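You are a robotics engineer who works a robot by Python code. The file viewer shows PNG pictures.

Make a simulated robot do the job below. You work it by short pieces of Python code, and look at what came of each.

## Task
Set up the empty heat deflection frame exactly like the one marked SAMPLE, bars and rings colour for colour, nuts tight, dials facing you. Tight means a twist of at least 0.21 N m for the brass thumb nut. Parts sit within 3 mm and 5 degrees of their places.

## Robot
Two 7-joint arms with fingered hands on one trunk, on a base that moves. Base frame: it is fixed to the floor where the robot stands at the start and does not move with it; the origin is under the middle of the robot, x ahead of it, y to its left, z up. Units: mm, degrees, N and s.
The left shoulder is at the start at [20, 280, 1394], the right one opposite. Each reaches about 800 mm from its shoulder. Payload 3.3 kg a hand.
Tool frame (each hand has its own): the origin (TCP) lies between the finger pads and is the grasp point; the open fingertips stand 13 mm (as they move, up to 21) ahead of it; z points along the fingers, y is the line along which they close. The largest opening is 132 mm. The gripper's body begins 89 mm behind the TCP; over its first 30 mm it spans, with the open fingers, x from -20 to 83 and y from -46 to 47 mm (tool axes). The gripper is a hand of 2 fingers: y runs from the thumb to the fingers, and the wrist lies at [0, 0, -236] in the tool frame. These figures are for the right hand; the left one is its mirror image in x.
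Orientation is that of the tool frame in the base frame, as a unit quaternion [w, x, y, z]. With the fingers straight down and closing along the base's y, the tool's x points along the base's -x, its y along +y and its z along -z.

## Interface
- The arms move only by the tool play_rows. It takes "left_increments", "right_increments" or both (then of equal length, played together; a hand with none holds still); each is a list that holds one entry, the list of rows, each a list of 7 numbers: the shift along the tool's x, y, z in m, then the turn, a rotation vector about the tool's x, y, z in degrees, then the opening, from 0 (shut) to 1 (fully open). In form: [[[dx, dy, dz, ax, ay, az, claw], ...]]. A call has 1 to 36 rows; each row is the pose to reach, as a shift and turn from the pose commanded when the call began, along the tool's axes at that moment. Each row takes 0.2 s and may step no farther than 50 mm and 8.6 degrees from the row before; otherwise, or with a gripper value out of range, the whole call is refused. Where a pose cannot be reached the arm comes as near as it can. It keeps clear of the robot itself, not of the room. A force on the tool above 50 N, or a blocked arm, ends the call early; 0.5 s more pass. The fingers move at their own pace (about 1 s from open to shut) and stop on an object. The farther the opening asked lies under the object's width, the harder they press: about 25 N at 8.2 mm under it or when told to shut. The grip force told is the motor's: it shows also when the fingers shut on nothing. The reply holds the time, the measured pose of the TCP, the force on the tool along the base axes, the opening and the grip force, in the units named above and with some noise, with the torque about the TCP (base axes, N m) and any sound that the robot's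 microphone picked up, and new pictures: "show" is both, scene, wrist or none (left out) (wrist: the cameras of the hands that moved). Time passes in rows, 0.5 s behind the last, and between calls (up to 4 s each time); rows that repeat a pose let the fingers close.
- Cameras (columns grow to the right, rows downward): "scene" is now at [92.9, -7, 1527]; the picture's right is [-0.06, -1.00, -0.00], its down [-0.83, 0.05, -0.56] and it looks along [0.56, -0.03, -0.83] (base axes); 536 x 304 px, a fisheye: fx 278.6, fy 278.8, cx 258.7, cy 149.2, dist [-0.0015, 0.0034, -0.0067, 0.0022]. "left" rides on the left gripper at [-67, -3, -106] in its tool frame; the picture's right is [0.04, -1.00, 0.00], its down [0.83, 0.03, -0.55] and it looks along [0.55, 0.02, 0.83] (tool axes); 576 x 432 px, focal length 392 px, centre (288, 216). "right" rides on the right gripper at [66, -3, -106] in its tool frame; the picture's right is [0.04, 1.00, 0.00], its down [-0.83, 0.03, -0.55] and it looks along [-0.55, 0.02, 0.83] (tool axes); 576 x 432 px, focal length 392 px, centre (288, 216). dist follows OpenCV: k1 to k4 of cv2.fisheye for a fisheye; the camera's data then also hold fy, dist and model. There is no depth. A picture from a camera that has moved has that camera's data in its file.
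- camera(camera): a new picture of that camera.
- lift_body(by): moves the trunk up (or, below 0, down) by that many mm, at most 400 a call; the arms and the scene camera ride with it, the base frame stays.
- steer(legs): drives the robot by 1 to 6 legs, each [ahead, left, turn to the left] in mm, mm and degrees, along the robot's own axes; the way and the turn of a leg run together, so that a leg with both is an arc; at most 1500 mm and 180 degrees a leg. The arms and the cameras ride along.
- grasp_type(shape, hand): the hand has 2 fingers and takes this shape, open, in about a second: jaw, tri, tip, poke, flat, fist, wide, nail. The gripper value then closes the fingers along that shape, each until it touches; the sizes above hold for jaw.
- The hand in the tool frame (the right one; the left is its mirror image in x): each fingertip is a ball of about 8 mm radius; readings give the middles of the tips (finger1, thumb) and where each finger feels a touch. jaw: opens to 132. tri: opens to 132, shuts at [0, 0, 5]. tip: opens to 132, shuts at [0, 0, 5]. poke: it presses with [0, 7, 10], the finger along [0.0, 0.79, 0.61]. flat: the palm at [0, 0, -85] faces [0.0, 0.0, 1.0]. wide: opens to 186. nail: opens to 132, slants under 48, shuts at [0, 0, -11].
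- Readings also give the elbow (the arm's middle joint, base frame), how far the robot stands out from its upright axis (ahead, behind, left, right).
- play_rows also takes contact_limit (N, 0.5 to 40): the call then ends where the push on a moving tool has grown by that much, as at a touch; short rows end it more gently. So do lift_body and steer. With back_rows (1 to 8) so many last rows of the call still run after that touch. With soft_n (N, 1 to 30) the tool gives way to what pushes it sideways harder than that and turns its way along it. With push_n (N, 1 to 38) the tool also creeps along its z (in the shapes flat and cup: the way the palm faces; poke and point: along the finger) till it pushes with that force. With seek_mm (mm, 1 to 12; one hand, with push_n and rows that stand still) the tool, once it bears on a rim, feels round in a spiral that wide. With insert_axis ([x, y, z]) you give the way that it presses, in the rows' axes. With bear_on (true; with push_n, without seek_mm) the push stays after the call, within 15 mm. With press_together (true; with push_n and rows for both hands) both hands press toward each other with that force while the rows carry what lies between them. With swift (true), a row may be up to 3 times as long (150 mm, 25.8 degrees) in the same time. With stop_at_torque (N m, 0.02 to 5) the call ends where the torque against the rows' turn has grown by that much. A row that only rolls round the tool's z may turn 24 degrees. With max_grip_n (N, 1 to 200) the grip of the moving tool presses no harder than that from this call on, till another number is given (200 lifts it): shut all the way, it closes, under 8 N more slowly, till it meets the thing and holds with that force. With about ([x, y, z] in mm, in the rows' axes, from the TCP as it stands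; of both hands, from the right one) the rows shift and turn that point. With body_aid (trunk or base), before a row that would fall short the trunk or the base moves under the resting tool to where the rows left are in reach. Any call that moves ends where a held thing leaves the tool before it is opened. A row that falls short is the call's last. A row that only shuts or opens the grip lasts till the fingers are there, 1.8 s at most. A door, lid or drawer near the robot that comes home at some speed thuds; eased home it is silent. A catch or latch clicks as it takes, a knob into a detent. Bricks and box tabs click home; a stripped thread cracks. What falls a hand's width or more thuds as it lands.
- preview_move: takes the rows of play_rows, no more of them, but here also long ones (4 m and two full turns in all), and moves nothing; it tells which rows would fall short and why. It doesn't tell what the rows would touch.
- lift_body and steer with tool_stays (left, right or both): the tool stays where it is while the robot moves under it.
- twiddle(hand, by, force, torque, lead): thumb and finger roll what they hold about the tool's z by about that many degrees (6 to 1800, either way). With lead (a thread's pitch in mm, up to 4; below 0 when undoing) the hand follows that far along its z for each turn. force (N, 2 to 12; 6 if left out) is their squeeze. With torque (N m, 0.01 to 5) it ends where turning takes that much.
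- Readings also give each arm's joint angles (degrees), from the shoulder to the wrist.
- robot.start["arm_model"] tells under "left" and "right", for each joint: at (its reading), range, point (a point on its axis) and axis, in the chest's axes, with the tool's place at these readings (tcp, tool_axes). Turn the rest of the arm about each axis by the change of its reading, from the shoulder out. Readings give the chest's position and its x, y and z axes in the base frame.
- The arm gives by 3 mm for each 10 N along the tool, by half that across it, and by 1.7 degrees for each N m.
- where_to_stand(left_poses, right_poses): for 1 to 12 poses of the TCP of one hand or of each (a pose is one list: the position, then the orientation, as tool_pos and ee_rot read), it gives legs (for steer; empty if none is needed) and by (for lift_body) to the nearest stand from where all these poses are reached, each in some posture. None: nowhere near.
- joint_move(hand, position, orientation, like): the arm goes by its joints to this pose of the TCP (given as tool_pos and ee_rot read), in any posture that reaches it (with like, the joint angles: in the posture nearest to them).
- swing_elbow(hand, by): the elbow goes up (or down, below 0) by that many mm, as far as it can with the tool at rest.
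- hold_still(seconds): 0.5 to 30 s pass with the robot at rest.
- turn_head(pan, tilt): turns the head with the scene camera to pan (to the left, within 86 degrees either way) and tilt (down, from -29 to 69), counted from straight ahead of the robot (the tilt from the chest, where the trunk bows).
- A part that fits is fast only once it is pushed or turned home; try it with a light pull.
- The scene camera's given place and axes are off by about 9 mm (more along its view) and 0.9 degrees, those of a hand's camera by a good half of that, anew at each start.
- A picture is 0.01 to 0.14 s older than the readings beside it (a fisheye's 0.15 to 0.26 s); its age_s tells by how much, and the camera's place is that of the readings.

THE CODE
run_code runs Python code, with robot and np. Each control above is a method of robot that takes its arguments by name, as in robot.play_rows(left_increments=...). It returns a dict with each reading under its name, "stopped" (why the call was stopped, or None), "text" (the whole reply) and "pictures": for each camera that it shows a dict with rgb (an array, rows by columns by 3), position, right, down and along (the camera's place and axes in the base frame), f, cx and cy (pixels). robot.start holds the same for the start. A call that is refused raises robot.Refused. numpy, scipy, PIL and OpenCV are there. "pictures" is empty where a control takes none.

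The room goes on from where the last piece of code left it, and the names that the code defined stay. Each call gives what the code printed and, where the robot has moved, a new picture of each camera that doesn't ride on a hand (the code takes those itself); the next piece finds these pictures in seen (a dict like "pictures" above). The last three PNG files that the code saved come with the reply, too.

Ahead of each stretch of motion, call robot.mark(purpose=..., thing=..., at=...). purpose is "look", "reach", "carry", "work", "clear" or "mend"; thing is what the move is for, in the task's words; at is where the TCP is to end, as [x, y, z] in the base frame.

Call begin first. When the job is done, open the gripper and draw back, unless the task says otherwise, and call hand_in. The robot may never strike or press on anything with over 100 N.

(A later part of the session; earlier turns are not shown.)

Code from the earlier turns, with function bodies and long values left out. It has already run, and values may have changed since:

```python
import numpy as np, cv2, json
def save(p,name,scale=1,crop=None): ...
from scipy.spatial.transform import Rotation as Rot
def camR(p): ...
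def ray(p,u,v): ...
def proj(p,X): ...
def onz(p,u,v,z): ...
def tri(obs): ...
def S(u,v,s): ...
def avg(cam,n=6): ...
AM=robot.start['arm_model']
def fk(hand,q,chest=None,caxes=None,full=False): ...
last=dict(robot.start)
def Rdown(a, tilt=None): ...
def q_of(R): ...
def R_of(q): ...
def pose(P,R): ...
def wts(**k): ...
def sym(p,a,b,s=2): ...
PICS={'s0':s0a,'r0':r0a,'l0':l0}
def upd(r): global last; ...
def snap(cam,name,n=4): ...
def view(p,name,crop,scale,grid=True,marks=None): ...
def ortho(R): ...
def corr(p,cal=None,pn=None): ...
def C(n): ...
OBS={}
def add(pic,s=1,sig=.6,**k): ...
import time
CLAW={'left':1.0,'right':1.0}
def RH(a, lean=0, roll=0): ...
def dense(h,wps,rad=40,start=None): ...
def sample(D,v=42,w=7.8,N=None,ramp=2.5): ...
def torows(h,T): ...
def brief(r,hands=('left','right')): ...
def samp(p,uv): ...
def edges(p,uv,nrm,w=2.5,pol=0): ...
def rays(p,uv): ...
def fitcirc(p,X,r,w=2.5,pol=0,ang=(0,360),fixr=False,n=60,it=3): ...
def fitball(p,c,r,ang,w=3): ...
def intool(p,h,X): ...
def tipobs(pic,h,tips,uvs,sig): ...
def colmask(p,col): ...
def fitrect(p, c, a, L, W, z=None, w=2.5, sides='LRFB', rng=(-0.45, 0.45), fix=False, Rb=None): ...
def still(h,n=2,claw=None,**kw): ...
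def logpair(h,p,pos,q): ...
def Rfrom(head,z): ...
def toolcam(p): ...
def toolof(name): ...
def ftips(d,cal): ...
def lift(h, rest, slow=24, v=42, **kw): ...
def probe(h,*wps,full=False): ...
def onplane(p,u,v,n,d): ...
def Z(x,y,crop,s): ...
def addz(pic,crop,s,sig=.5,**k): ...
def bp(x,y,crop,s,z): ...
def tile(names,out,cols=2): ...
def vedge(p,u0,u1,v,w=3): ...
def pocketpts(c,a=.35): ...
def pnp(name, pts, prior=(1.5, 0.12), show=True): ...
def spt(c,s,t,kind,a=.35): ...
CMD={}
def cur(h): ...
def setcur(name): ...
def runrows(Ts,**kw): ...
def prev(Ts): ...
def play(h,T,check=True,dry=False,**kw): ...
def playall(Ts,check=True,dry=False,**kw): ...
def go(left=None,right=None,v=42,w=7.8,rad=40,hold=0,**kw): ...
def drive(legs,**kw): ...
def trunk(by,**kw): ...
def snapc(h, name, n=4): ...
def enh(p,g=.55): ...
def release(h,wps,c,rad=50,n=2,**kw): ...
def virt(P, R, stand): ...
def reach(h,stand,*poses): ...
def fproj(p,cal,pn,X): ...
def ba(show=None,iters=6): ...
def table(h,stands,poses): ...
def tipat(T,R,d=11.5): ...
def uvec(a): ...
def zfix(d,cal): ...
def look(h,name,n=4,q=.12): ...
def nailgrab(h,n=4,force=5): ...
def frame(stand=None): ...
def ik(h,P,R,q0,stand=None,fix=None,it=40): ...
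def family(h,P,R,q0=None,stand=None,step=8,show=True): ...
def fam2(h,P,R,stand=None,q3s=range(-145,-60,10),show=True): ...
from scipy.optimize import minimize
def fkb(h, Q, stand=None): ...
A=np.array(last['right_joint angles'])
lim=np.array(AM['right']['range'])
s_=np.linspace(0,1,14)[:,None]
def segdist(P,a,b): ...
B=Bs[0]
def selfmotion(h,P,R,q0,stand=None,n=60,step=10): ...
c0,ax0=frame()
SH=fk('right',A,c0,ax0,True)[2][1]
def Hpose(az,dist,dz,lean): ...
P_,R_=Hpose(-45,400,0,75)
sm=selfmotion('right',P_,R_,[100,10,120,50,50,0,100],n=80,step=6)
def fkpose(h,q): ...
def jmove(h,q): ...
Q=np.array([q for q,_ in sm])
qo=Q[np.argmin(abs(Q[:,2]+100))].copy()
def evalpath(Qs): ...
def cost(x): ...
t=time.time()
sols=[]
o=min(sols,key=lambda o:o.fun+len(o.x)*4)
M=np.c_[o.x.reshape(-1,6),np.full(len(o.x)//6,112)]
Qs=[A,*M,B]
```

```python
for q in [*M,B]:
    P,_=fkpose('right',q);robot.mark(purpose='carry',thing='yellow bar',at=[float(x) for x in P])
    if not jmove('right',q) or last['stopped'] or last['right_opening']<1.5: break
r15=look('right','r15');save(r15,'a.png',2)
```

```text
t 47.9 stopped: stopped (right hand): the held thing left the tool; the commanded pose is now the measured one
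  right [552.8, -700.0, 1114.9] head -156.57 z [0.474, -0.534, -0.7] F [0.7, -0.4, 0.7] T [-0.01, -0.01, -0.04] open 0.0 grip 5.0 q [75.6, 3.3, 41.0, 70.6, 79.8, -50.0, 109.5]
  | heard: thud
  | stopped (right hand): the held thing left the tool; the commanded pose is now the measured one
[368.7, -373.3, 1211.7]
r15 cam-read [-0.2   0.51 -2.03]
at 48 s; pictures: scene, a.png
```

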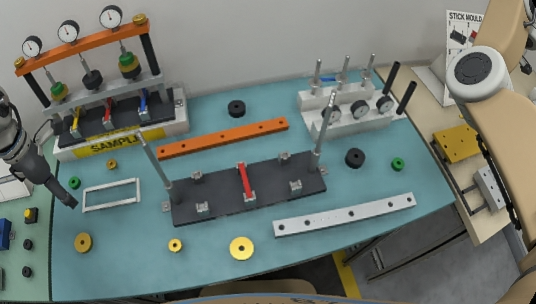

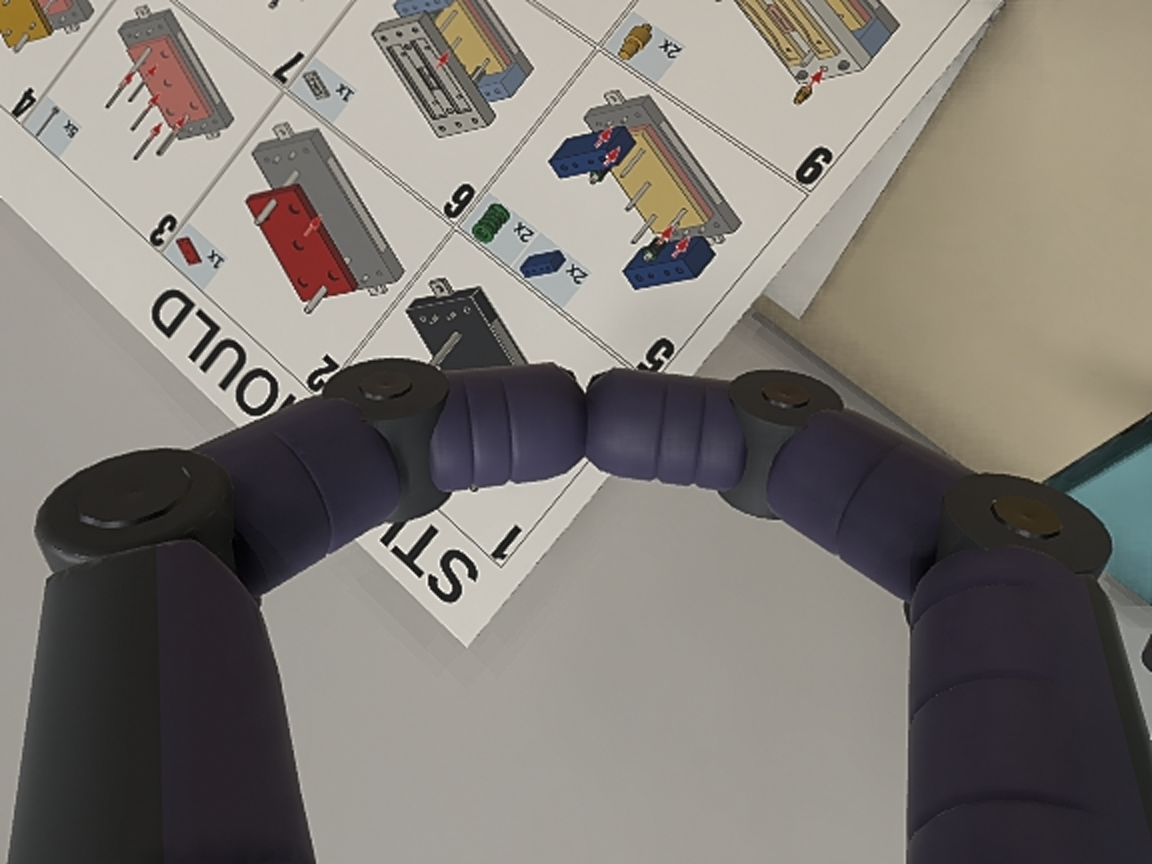

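```python
s15=snap('scene','s15',6);save(s15,'a.png',3)
view(s15,'b.png',(380,60,536,260),6)
```

```text
at 48 s; pictures: a.png, b.png
```

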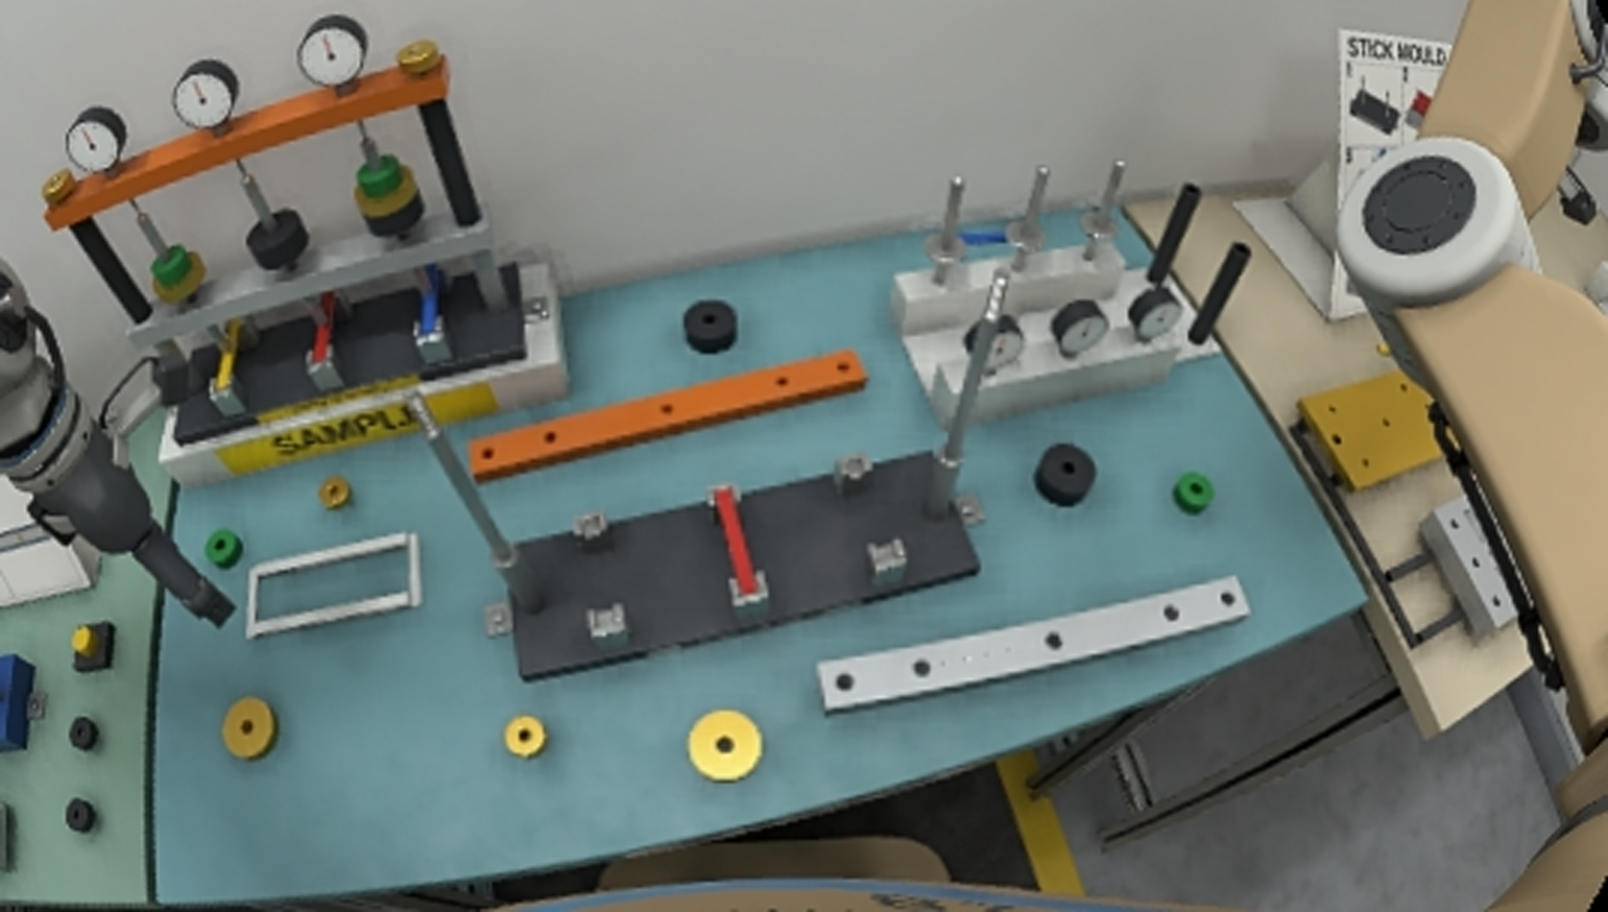

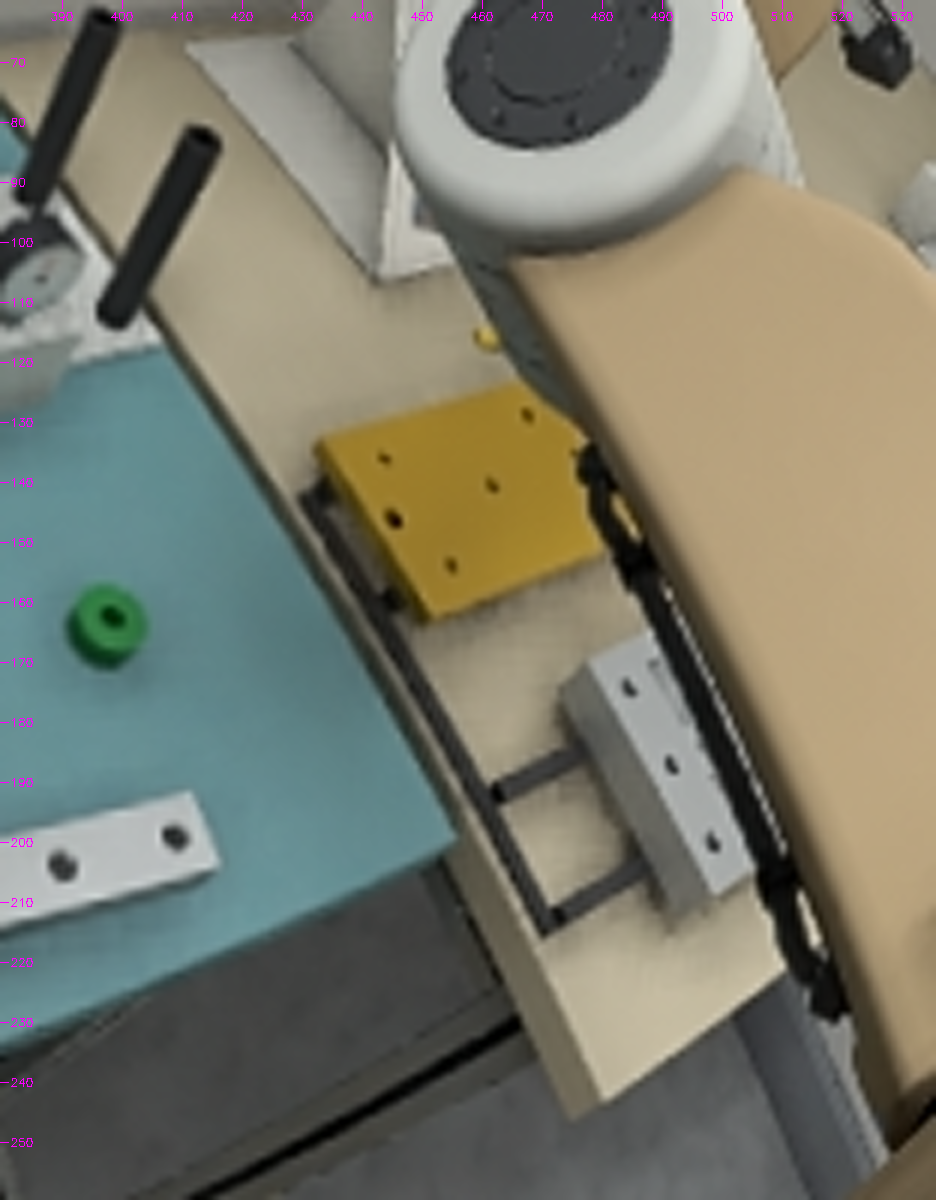

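```python
CLAW['right']=0
for q in M[1:]:
    P,_=fkpose('right',q);robot.mark(purpose='mend',thing='yellow bar',at=[float(x) for x in P])
    if not jmove('right',q) or last['stopped']: break
    if q[2]>-30: r16=look('right','r16');save(r16,'a.png',2)
s16=snap('scene','s16',6);save(s16,'b.png',3)
r17=look('right','r17');save(r17,'c.png',2)
```

```text
t 50.6 stopped: None
  right [576.8, -735.3, 1183.5] head 0.73 z [0.465, -0.739, -0.488] F [1.0, 0.6, 0.2] T [0.0, 0.0, 0.0] open 0.0 grip 4.9 q [57.7, 44.7, -10.2, 77.9, -36.1, -79.1, 120.1]
[242.6, -513.5, 1171.7]
r16 cam-read [-0.27 -0.36  0.61]
t 53.6 stopped: None
  right [581.1, -521.0, 1198.6] head 81.59 z [0.663, 0.151, -0.733] F [0.8, -0.5, 0.3] T [0.01, -0.01, 0.01] open 0.0 grip 4.8 q [115.1, 60.9, -87.2, 77.6, -73.0, 10.9, 115.4]
[190.3, -547.6, 1334.0]
r17 cam-read [ 1.96  0.37 -0.77]
at 54 s; pictures: scene, a.png, b.png, c.png
```

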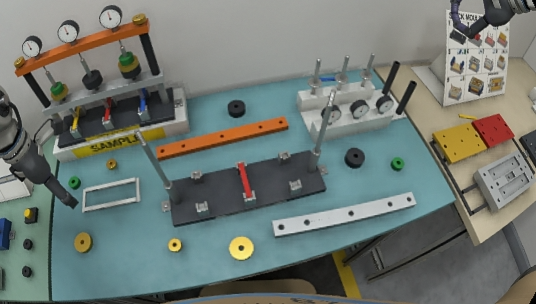

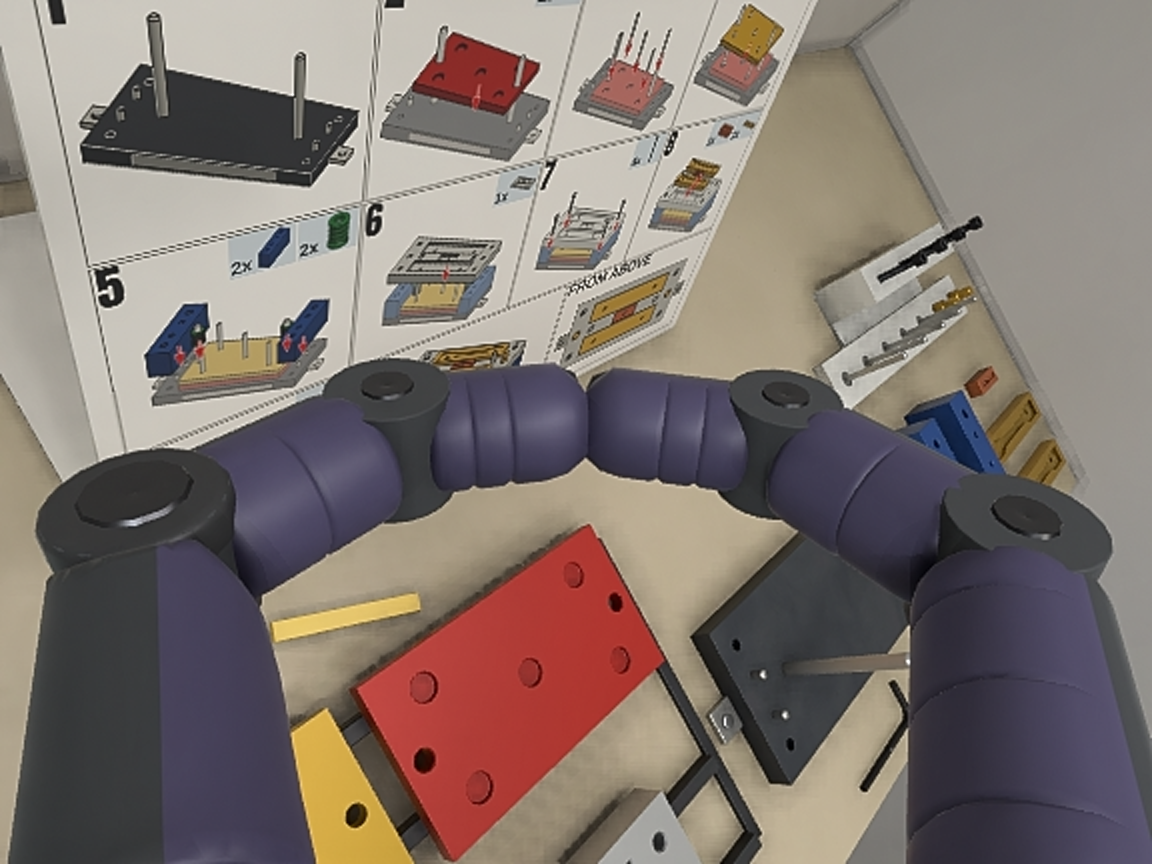

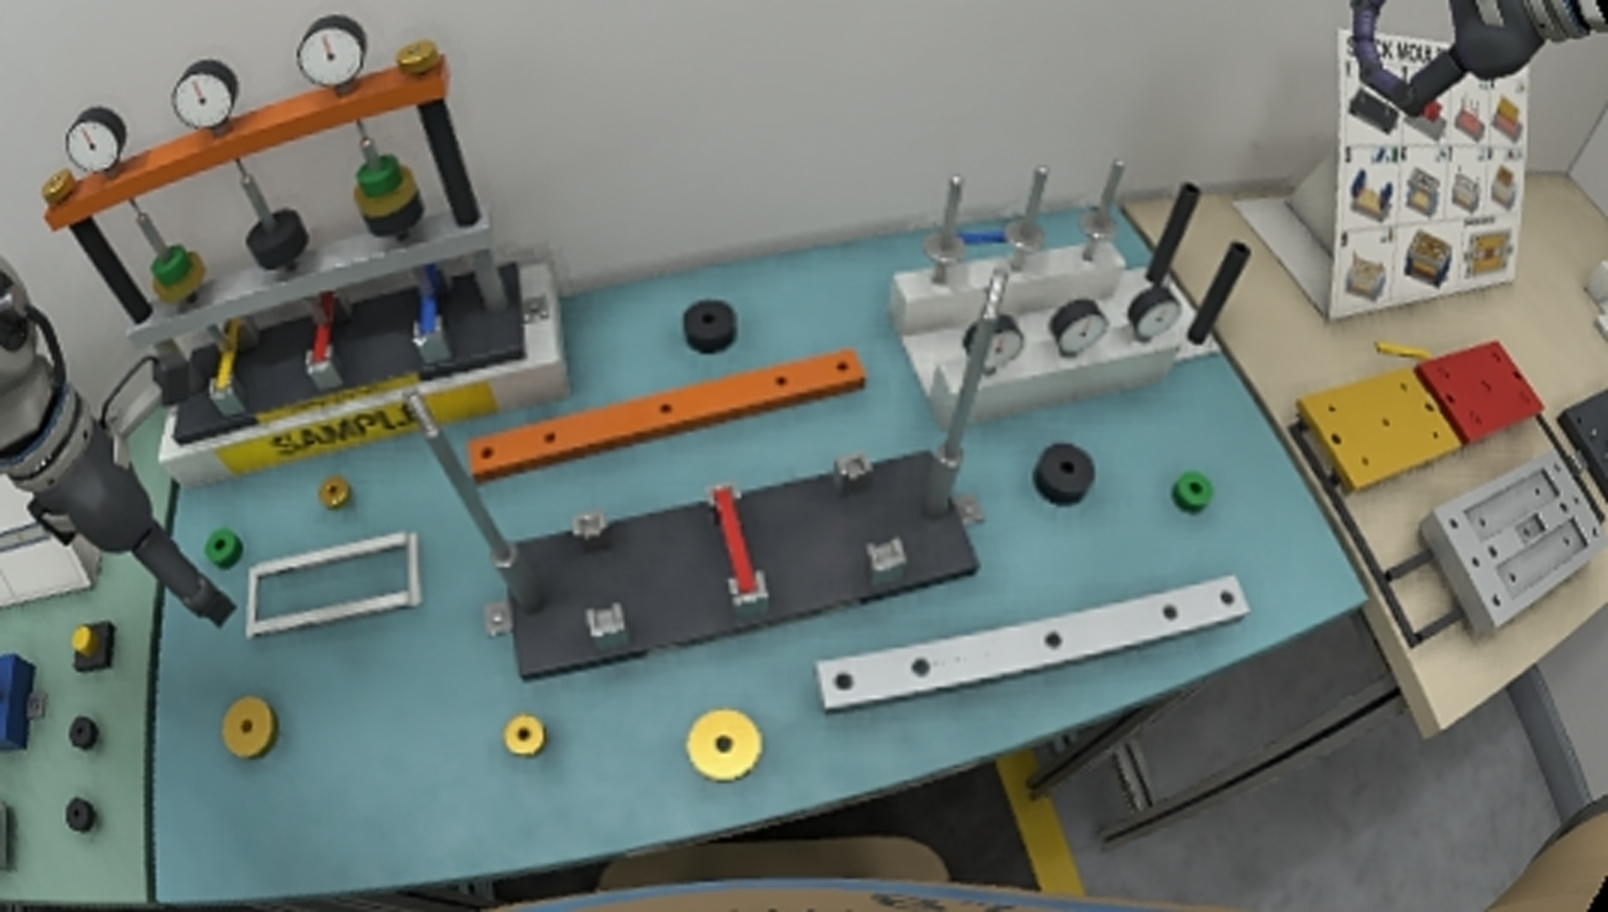

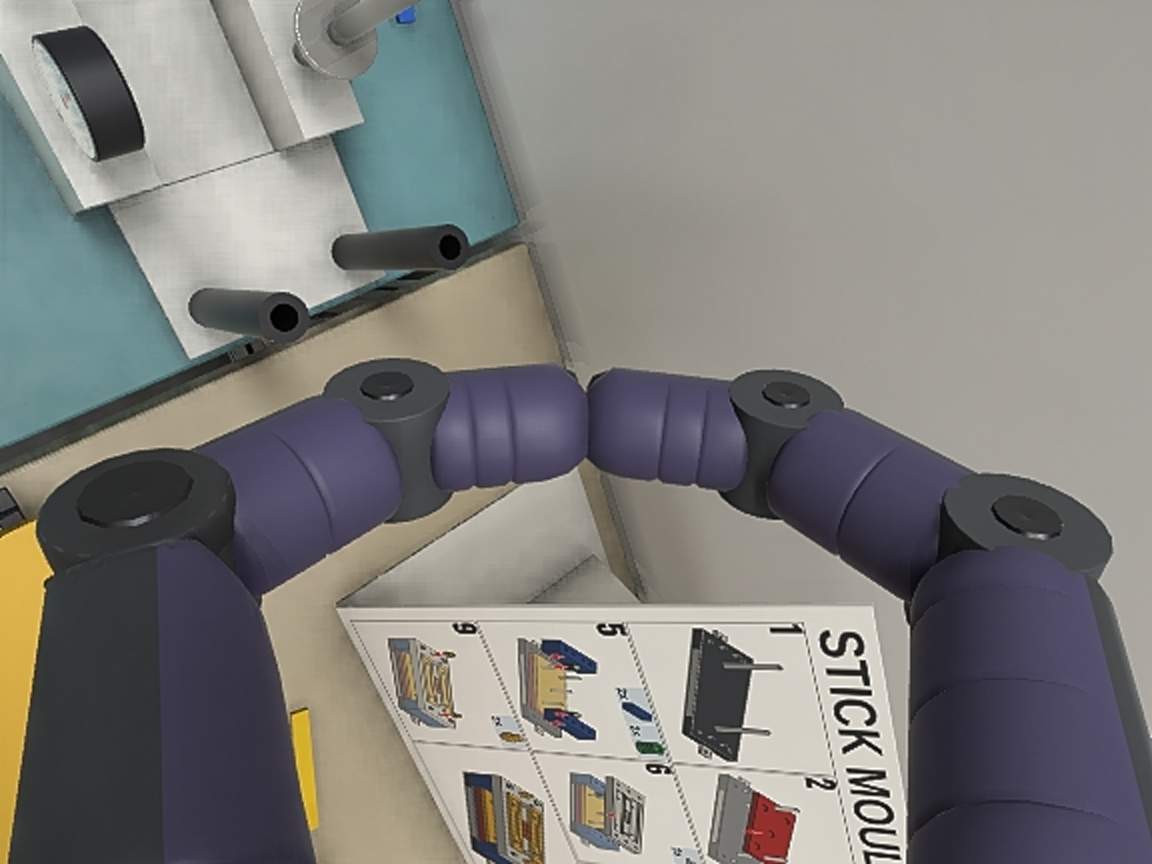

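```python
add('r17',2,slF=(284.5,316),slB=(450,245.5),yel2A=(301,711),cardFL=(337,606),cardTL=(873,606))
add('r16',2,yel2B=(420,602),redpl=(349,688),redpl2=(586,524),yelpl=(327,709))
add('s16',3,sig=.8,yel2A=(1378,347),yel2B=(1430,355),redpl=(1418,364),redpl2=(1497,341),yelpl=(1412,366),cardFL=(1331,319),cardTL=(1338,30),slF=(1240,246),slB=(1190,187),sv3=(1052,639),blackR=(1067,467),yelM=(724,744))
add('r1',2,yelpl=(179,346),redpl=(163,346))
add('r14',2,sv5=(681,223),sv4=(791.5,186.5),sv3=(997,117),cornR=(355,268),blackR=(932,430),tabR=(1079,348),dial3=(814,711))
OBS.pop(('yelpl','r1'));OBS.pop(('redpl','r1'))
add('r0',2,yelpl=(231,497),redpl=(214,497))
ba(['yel2','redpl','yelpl','card','sl','dial3'])
view(PICS['r16'],'a.png',(120,270,240,350),9);view(PICS['r17'],'b.png',(120,330,200,432),9)
```

```text
cost img 93/550 extra 6.8/26 prior 34.9
scene [ 3.39 -2.17  0.3   0.21 -0.84 -0.61] +- [1.41 2.04 0.93 0.18 0.11 0.08]
left [ 1.37 -0.8   1.52 -0.58  0.04  0.08] +- [0.33 0.49 0.57 0.1  0.1  0.09]
right [-2.91  4.92 -3.11 -0.12  0.28  0.15] +- [0.34 0.51 0.56 0.09 0.07 0.09]
cardFL [ 593.32 -713.15  865.12] +- [1.56 3.42 5.69]
cardTL [ 748.21 -717.58 1121.07] +- [9.5  9.99 7.03]
dial3 [ 574.29 -432.54  941.88] +- [1.36 0.57 1.75]
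redpl [ 504.73 -773.91  881.94] +- [0.88 1.05 2.04]
redpl2 [ 505.06 -950.88  881.24] +- [1.26 3.9  4.79]
slB [ 683.87 -526.67  979.67] +- [1.28 0.71 1.59]
slF [ 603.76 -527.2   979.8 ] +- [0.9  0.61 1.36]
yel2A [ 549.33 -763.89  858.56] +- [1.19 3.99 5.64]
yel2B [ 519.02 -835.47  863.99] +- [1.11 2.29 4.39]
yelpl [ 502.78 -759.6   883.81] +- [0.87 0.99 2.  ]
at 54 s; pictures: a.png, b.png
```

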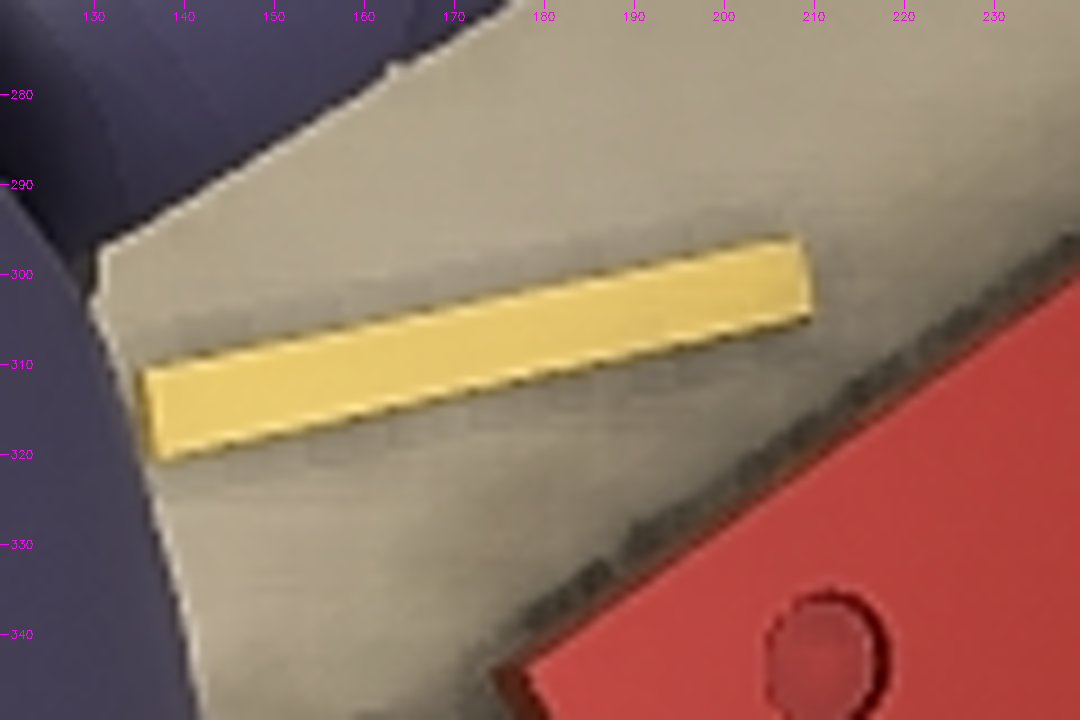

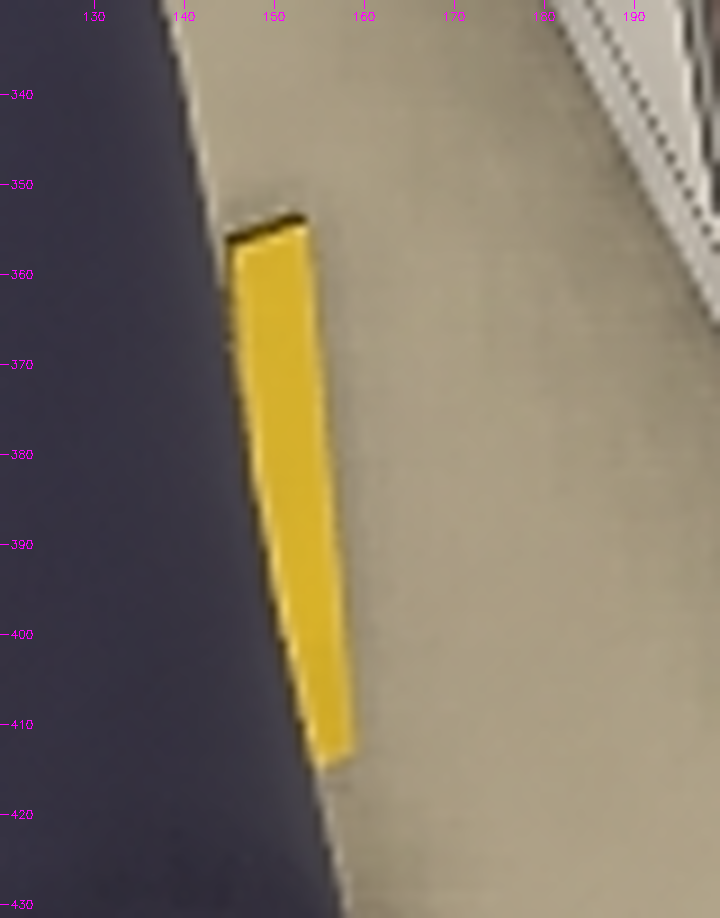

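```python
p=C('r16');yb=fitrect(p,[534,-798,864],68,80,10,w=4);print(yb,fitrect(C('r17'),[534,-798,864],68,80,10,w=4,sides='RFB'))
p=C('s16')
print('feet',onz(p,*S(1033,797,3),0),onz(p,*S(1106,840,3),0),'beige corner',onz(p,*S(1438,727,3),860),'base front',[onz(p,*S(u,v,3),240).round() for u,v in((620,862),(780,838),(930,848),(950,878))])
p=C('r3');print('feet r3',onz(p,*S(668,685,2),0),onz(p,*S(778,660,2),0),'beige corner',onz(C('r7'),*S(878,278,2),860),onz(C('r2'),*S(868,360,2),860))
p=C('r7');print('base side',[(onz(p,*S(u,v,2),240).round(),onz(p,*S(u,v,2),100).round()) for u,v in((525,370),(500,435),(440,100))])
Rj=RH(68)
poses={'y68':([538,-788,873],RH(68)),'y248':([538,-788,873],RH(248)),'up68':([538,-788,1000],RH(68)),'up248':([538,-788,1000],RH(248))}
wts(right_poses=[pose([538,-788,873],RH(68))]);wts(right_poses=[pose([538,-788,873],RH(248))])
table('right',[(150,-150,0,1263),(150,-200,0,1263),(150,-150,0,1200),(130,-200,10,1263),(150,-150,15,1200),(150,-200,-12,1263),(160,-170,15,1263)],poses)
```

```text
(array([ 533.19, -797.92,   70.34,   79.53,    9.5 ]), 0.12, {'L': 40, 'R': 40, 'F': 10, 'B': 10}) (array([ 534.38, -797.91,   70.36,   80.2 ,   10.  ]), 0.12, {'R': 40, 'F': 10, 'B': 7})
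feet [ 351.04 -498.51    0.  ] [ 233.43 -596.88    0.  ] beige corner [ 187.75 -561.75  860.  ] base front [array([391., 156., 240.]), array([376., -63., 240.]), array([ 306., -255.,  240.]), array([ 257., -269.,  240.])]
feet r3 [-968.85 -233.7     0.  ] [-963.91 -475.58    0.  ] beige corner [ 185.45 -566.66  860.  ] [ 186.76 -566.56  860.  ]
base side [(array([ -63., -230.,  240.]), array([-126., -182.,  100.])), (array([-130., -148.,  240.]), array([-204.,  -87.,  100.])), (array([ 254., -326.,  240.]), array([ 242., -293.,  100.]))]
legs: [[75.0, -225.0, 0.0], [0.0, 0.0, 15.0]]
by: -100.0
legs: [[75.0, -225.0, 0.0], [0.0, 0.0, 15.0]]
by: -100.0
                       y68         y248        up68        up248      
(150,-150,0,1263)      0,-150,0|0  0,-150,0|0  0,-150,0|0  0,-150,0|0 
(150,-200,0,1263)      75,0,0|-100 0,-75,0|-10 0,-75,0|0   0,-75,0|0  
(150,-150,0,1200)      0,-150,0|0  0,-150,0|0  0,-150,0|0  0,-150,0|0 
(130,-200,10,1263)     0,-75,0|0   0,-75,0|0   0,-75,0|0   0,-75,0|0  
(150,-150,15,1200)     0,-75,0|0   0,-75,0|0   0,-75,0|0   0,-75,0|0  
(150,-200,-12,1263)    75,-75,0|-1 75,-75,0|-1 75,-75,0|-1 75,-75,0|-1
(160,-170,15,1263)     |-100       0,-75,0|0   ok          ok
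at 54 s; pictures: scene
```

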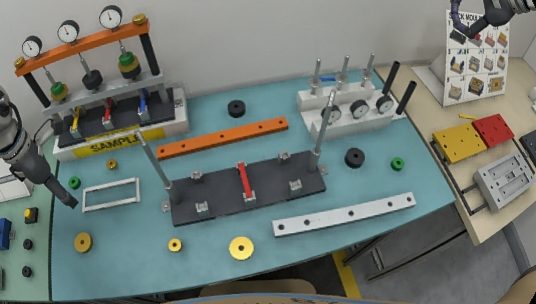

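```python
def leg_to(x,y,hd):
    x0,y0,h0=last['robot x, y, heading'];th=np.radians(hd-h0);d=Rot.from_euler('z',-h0,degrees=True).as_matrix()[:2,:2]@[x-x0,y-y0]
    V=np.eye(2) if abs(th)<1e-6 else np.array([[np.sin(th),-(1-np.cos(th))],[1-np.cos(th),np.sin(th)]])/th
    a=np.linalg.solve(V,d);return [float(a[0]),float(a[1]),float(hd-h0)]
def ride(P,leg,n=5):
    x0,y0,h0=last['robot x, y, heading'];o=[]
    for s in np.linspace(0,1,n)[1:]:
        th=np.radians(leg[2])*s;V=np.eye(2) if abs(th)<1e-6 else np.array([[np.sin(th),-(1-np.cos(th))],[1-np.cos(th),np.sin(th)]])/th
        b=np.array([x0,y0])+Rot.from_euler('z',h0,degrees=True).as_matrix()[:2,:2]@V@(np.array(leg[:2])*s)
        o.append(np.round(b+Rot.from_euler('z',th).as_matrix()[:2,:2]@(np.array(P[:2])-[x0,y0])).tolist())
    return o
leg=leg_to(165,-195,15);print(leg,ride([290,-590],leg),ride(last['left_tool_pos'],leg),ride([132,0],leg))
print(reach('right',(165,-195,15,1263),([538,-788,873],RH(70)),([538,-788,1000],RH(70)),([553,-788,860],RH(0)),([553,-788,860],RH(180))))
for z in(1130,1080,1040):
    D=dense('right',[([290,-590,z],RH(50),.25)]);print(z,prev({'right':sample(D,N=sample(D))}).split('\n')[0][:220])
```

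```text
[28.403851350017003, -198.21745606115016, 27.1] [[358.0, -617.0], [429.0, -636.0], [501.0, -647.0], [575.0, -649.0]] [[454.0, 281.0], [419.0, 267.0], [385.0, 249.0], [353.0, 227.0]] [[132.0, -50.0], [137.0, -100.0], [148.0, -148.0], [165.0, -195.0]]
['ok', 'ok', 'legs: [] by: -100', 'legs: [] by: -100']
1130 right hand would fall short: row 7, 8, 9, 10 (row 7: joint 3, 5 at its end (1 is at the shoulder); short by 38.0 mm and 6.0 degrees; another posture of the arm reaches the last pose; with body_aid the robot looks for a p
1080 right hand would fall short: row 7, 8, 9, 10 (row 7: joint 3, 5 at its end (1 is at the shoulder); short by 25.0 mm and 4.0 degrees; another posture of the arm reaches the last pose; with body_aid the robot looks for a p
1040 right hand would fall short: row 8, 9, 10, 11 (row 8: joint 3, 5 at its end (1 is at the shoulder); short by 19.0 mm and 3.0 degrees; another posture of the arm reaches the last pose; with body_aid the robot looks for a
at 54 s; pictures: scene
```

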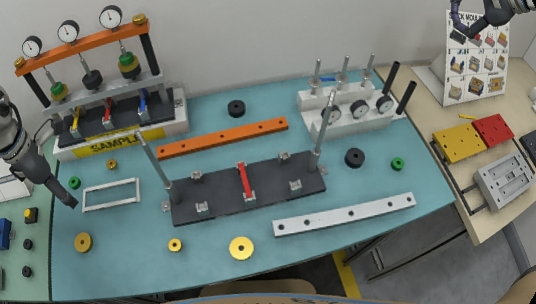

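```python
def best(h,P,R,stand=None,q7=True):
    lim=np.array(AM[h]['range']);bst=(-99,None,None);q=None
    for q3 in range(-145,-59,7):
        seeds=[[100,20,q3,100,-65,10,0],[100,80,q3,90,-65,0,0]] if q is None else [q]
        for seed in seeds:
            q,pts=ik(h,np.array(P,float),R,seed,stand,fix=(2,q3),it=50)
            if q is None: continue
            q=(q+180)%360-180;m=np.minimum(q-lim[:,0],lim[:,1]-q)
            if not q7: m[6]=99
            if m.min()>bst[0]: bst=(m.min(),q.copy(),pts)
            break
    return bst
st=(0,0,0,1263)
for z in(870,1000,1130):
    print('z',z,'dist',list(range(250,551,50)))
    for az in range(-75,46,15):
        print(az,[int(best('right',np.array([27,-278,z])+d*uvec(az),RH(az+180),st,False)[0]) for d in range(250,551,50)])
```

```text
z 870 dist [250, 300, 350, 400, 450, 500, 550]
-75 [17, 28, 38, 41, 34, 23, -99]
-60 [17, 28, 24, 16, 20, 19, -99]
-45 [16, 16, 18, 20, 21, 16, -99]
-30 [17, 19, 21, 22, 22, 9, -99]
-15 [17, 21, 23, 23, 22, 9, -99]
0 [17, 23, 23, 23, 23, 9, -99]
15 [17, 23, 23, 23, 23, 2, -99]
30 [17, 23, 23, 20, 14, -1, -99]
45 [17, 18, 13, 9, 1, -16, -99]
z 1000 dist [250, 300, 350, 400, 450, 500, 550]
-75 [5, 7, 2, 10, -11, -99, -99]
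-60 [-4, -6, -10, -15, -6, 1, -99]
-45 [-14, -13, -5, 1, 3, 2, -99]
-30 [3, 5, 8, 9, 9, 7, -99]
-15 [6, 13, 14, 14, 13, 9, -99]
0 [6, 17, 17, 16, 16, 9, -99]
15 [6, 19, 23, 22, 18, 12, -99]
30 [6, 19, 25, 22, 16, 2, -99]
45 [5, 18, 16, 11, 3, -10, -99]
z 1130 dist [250, 300, 350, 400, 450, 500, 550]
-75 [-66, -63, -62, -59, -22, -17, -99]
-60 [-53, -51, -44, -32, -23, -99, -99]
-45 [-27, -23, -20, -15, -13, -99, -99]
-30 [-1, -2, -1, -1, -3, -99, -99]
-15 [8, 9, 8, 6, 2, -99, -99]
0 [11, 16, 15, 11, 9, -99, -99]
15 [11, 23, 22, 16, 14, -99, -99]
30 [11, 23, 28, 21, 12, 0, -99]
45 [11, 23, 21, 12, 1, -9, -99]
at 54 s; pictures: none, as the robot has not moved
```

```python
def leanto(R,az,ang):
    # swing the fingertips toward azimuth az by ang degrees
    return Rot.from_rotvec(np.radians(ang)*uvec(az-90)).as_matrix()@R
Rp=leanto(RH(43),-62,25);print(Rp[:,2],best('right',[270,-660,1050],Rp)[:2])
D=dense('right',[([420,-600,1130],leanto(RH(60),-40,35)),([270,-660,1050],Rp,.25)],80);t_=prev({'right':sample(D,N=sample(D))});print(t_)
if t_.startswith('every'):
    robot.mark(purpose='mend',thing='yellow bar',at=[589,-720,1050])
    r=upd(robot.grasp_type(shape='jaw',hand='right'));CLAW['right']=1
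    r=go(right=[([420,-600,1130],leanto(RH(60),-40,35),.6),([270,-660,1050],Rp,.25)],rad=80)
    r=drive([leg])
    r18=look('right','r18');save(r18,'a.png',2);s18=snap('scene','s18');save(s18,'b.png',3)
```

```text
[ 0.2  -0.37 -0.91] (np.float64(-9.396377277712418), array([ 76.79,  99.41, -61.  , 116.74, -93.4 , -13.97, 141.29]))
right hand would fall short: row 7, 8, 9, 10, 11, 12 (row 7: joint 3, 5 at its end (1 is at the shoulder); short by 8.0 mm and 1.0 degrees; another posture of the arm reaches the last pose; with body_aid the robot looks for a place from which the rows are in reach)
right fingertips at the last pose, as now bent (base frame): [[270.0, -658.0, 1063.0], [261.0, -649.0, 1059.0]]
at 54 s; pictures: scene
```

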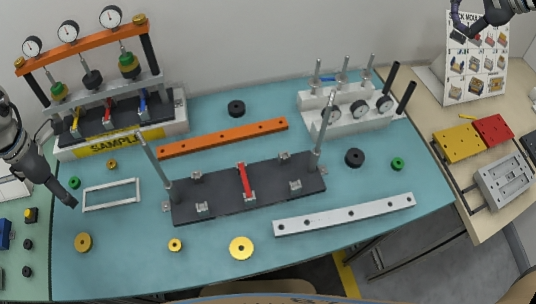

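```python
for P_ in([270,-660,1050],[270,-660,1000],[310,-600,1030],[340,-560,1050]):
    print(P_,ride(P_,leg)[-1],[(az,an,int(best('right',P_,leanto(RH(60),az,an),q7=False)[0])) for az in(-30,0,30) for an in(15,30)])
for H in(1263,1300):
  print(H,[(z,int(best('right',[538,-788,z],RH(70),(165,-195,15,H))[0])) for z in(873,900,940,980)],best('right',[538,-788,873],RH(70),(165,-195,15,H))[1])
```

```text
[270, -660, 1050] [589.0, -720.0] [(-30, 15, -10), (-30, 30, 26), (0, 15, -11), (0, 30, 22), (30, 15, 5), (30, 30, -10)]
[270, -660, 1000] [589.0, -720.0] [(-30, 15, 8), (-30, 30, 28), (0, 15, 7), (0, 30, 32), (30, 15, -5), (30, 30, 16)]
[310, -600, 1030] [597.0, -649.0] [(-30, 15, -8), (-30, 30, 15), (0, 15, -4), (0, 30, 28), (30, 15, -10), (30, 30, 8)]
[340, -560, 1050] [606.0, -599.0] [(-30, 15, -4), (-30, 30, 1), (0, 15, -6), (0, 30, 21), (30, 15, -3), (30, 30, 10)]
1263 [(873, 17), (900, -73), (940, 2), (980, -9)] [ 36.36  90.45 -61.    71.63 -66.51   7.92 107.93]
1300 [(873, 28), (900, 20), (940, -72), (980, 1)] [  81.32   86.61 -117.     68.94  -55.96   11.63  111.03]
at 54 s; pictures: none, as the robot has not moved
```

```python
Rp=leanto(RH(48),-15,30)
D=dense('right',[([280,-640,1030],Rp,.25)],80);t_=prev({'right':sample(D,N=sample(D))});print(t_)
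if t_.startswith('every'):
    robot.mark(purpose='mend',thing='yellow bar',at=[589,-697,1030])
    r=upd(robot.grasp_type(shape='jaw',hand='right'));CLAW['right']=1
    r=go(right=[([280,-640,1030],Rp,.25)])
    r=drive([leg])
    r18=look('right','r18');save(r18,'a.png',2);s18=snap('scene','s18');save(s18,'b.png',3)
```

```text
every row is in reach
right fingertips at the last pose, as now bent (base frame): [[276.0, -641.0, 1043.0], [267.0, -633.0, 1038.0]]
t 57.8 stopped: None
  right [279.6, -640.9, 1030.5] head 51.20 z [0.482, -0.124, -0.867] F [0.1, -0.4, -0.3] T [0.01, -0.02, 0.02] open 32.8 grip 0.0 q [90.4, 114.8, -80.2, 114.7, -68.5, 2.3, 121.4]
  | right joints allow a turn about the tool's z of: [50.0, -300.0]
t 60.0 stopped: None
  left [354.6, 226.4, 989.4] head 162.17 z [-0.004, 0.001, -1.0] F [1.1, 0.3, -0.1] T [0.01, 0.01, 0.0] open 38.1 grip 0.1 q [124.8, 58.8, -125.3, 130.3, -75.0, 9.6, -145.9]
  right [590.4, -697.0, 1029.9] head 78.33 z [0.486, 0.11, -0.867] F [0.2, -0.3, 0.3] T [0.01, 0.02, -0.02] open 32.8 grip 0.1 q [90.3, 114.8, -80.2, 114.6, -68.6, 2.4, 121.3]
[166.6, -192.6, 15.3] [171.9, -195.4, 1260.2]
r18 cam-read [ 0.57 -0.16  1.23]
at 60 s; pictures: scene, a.png, b.png
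```

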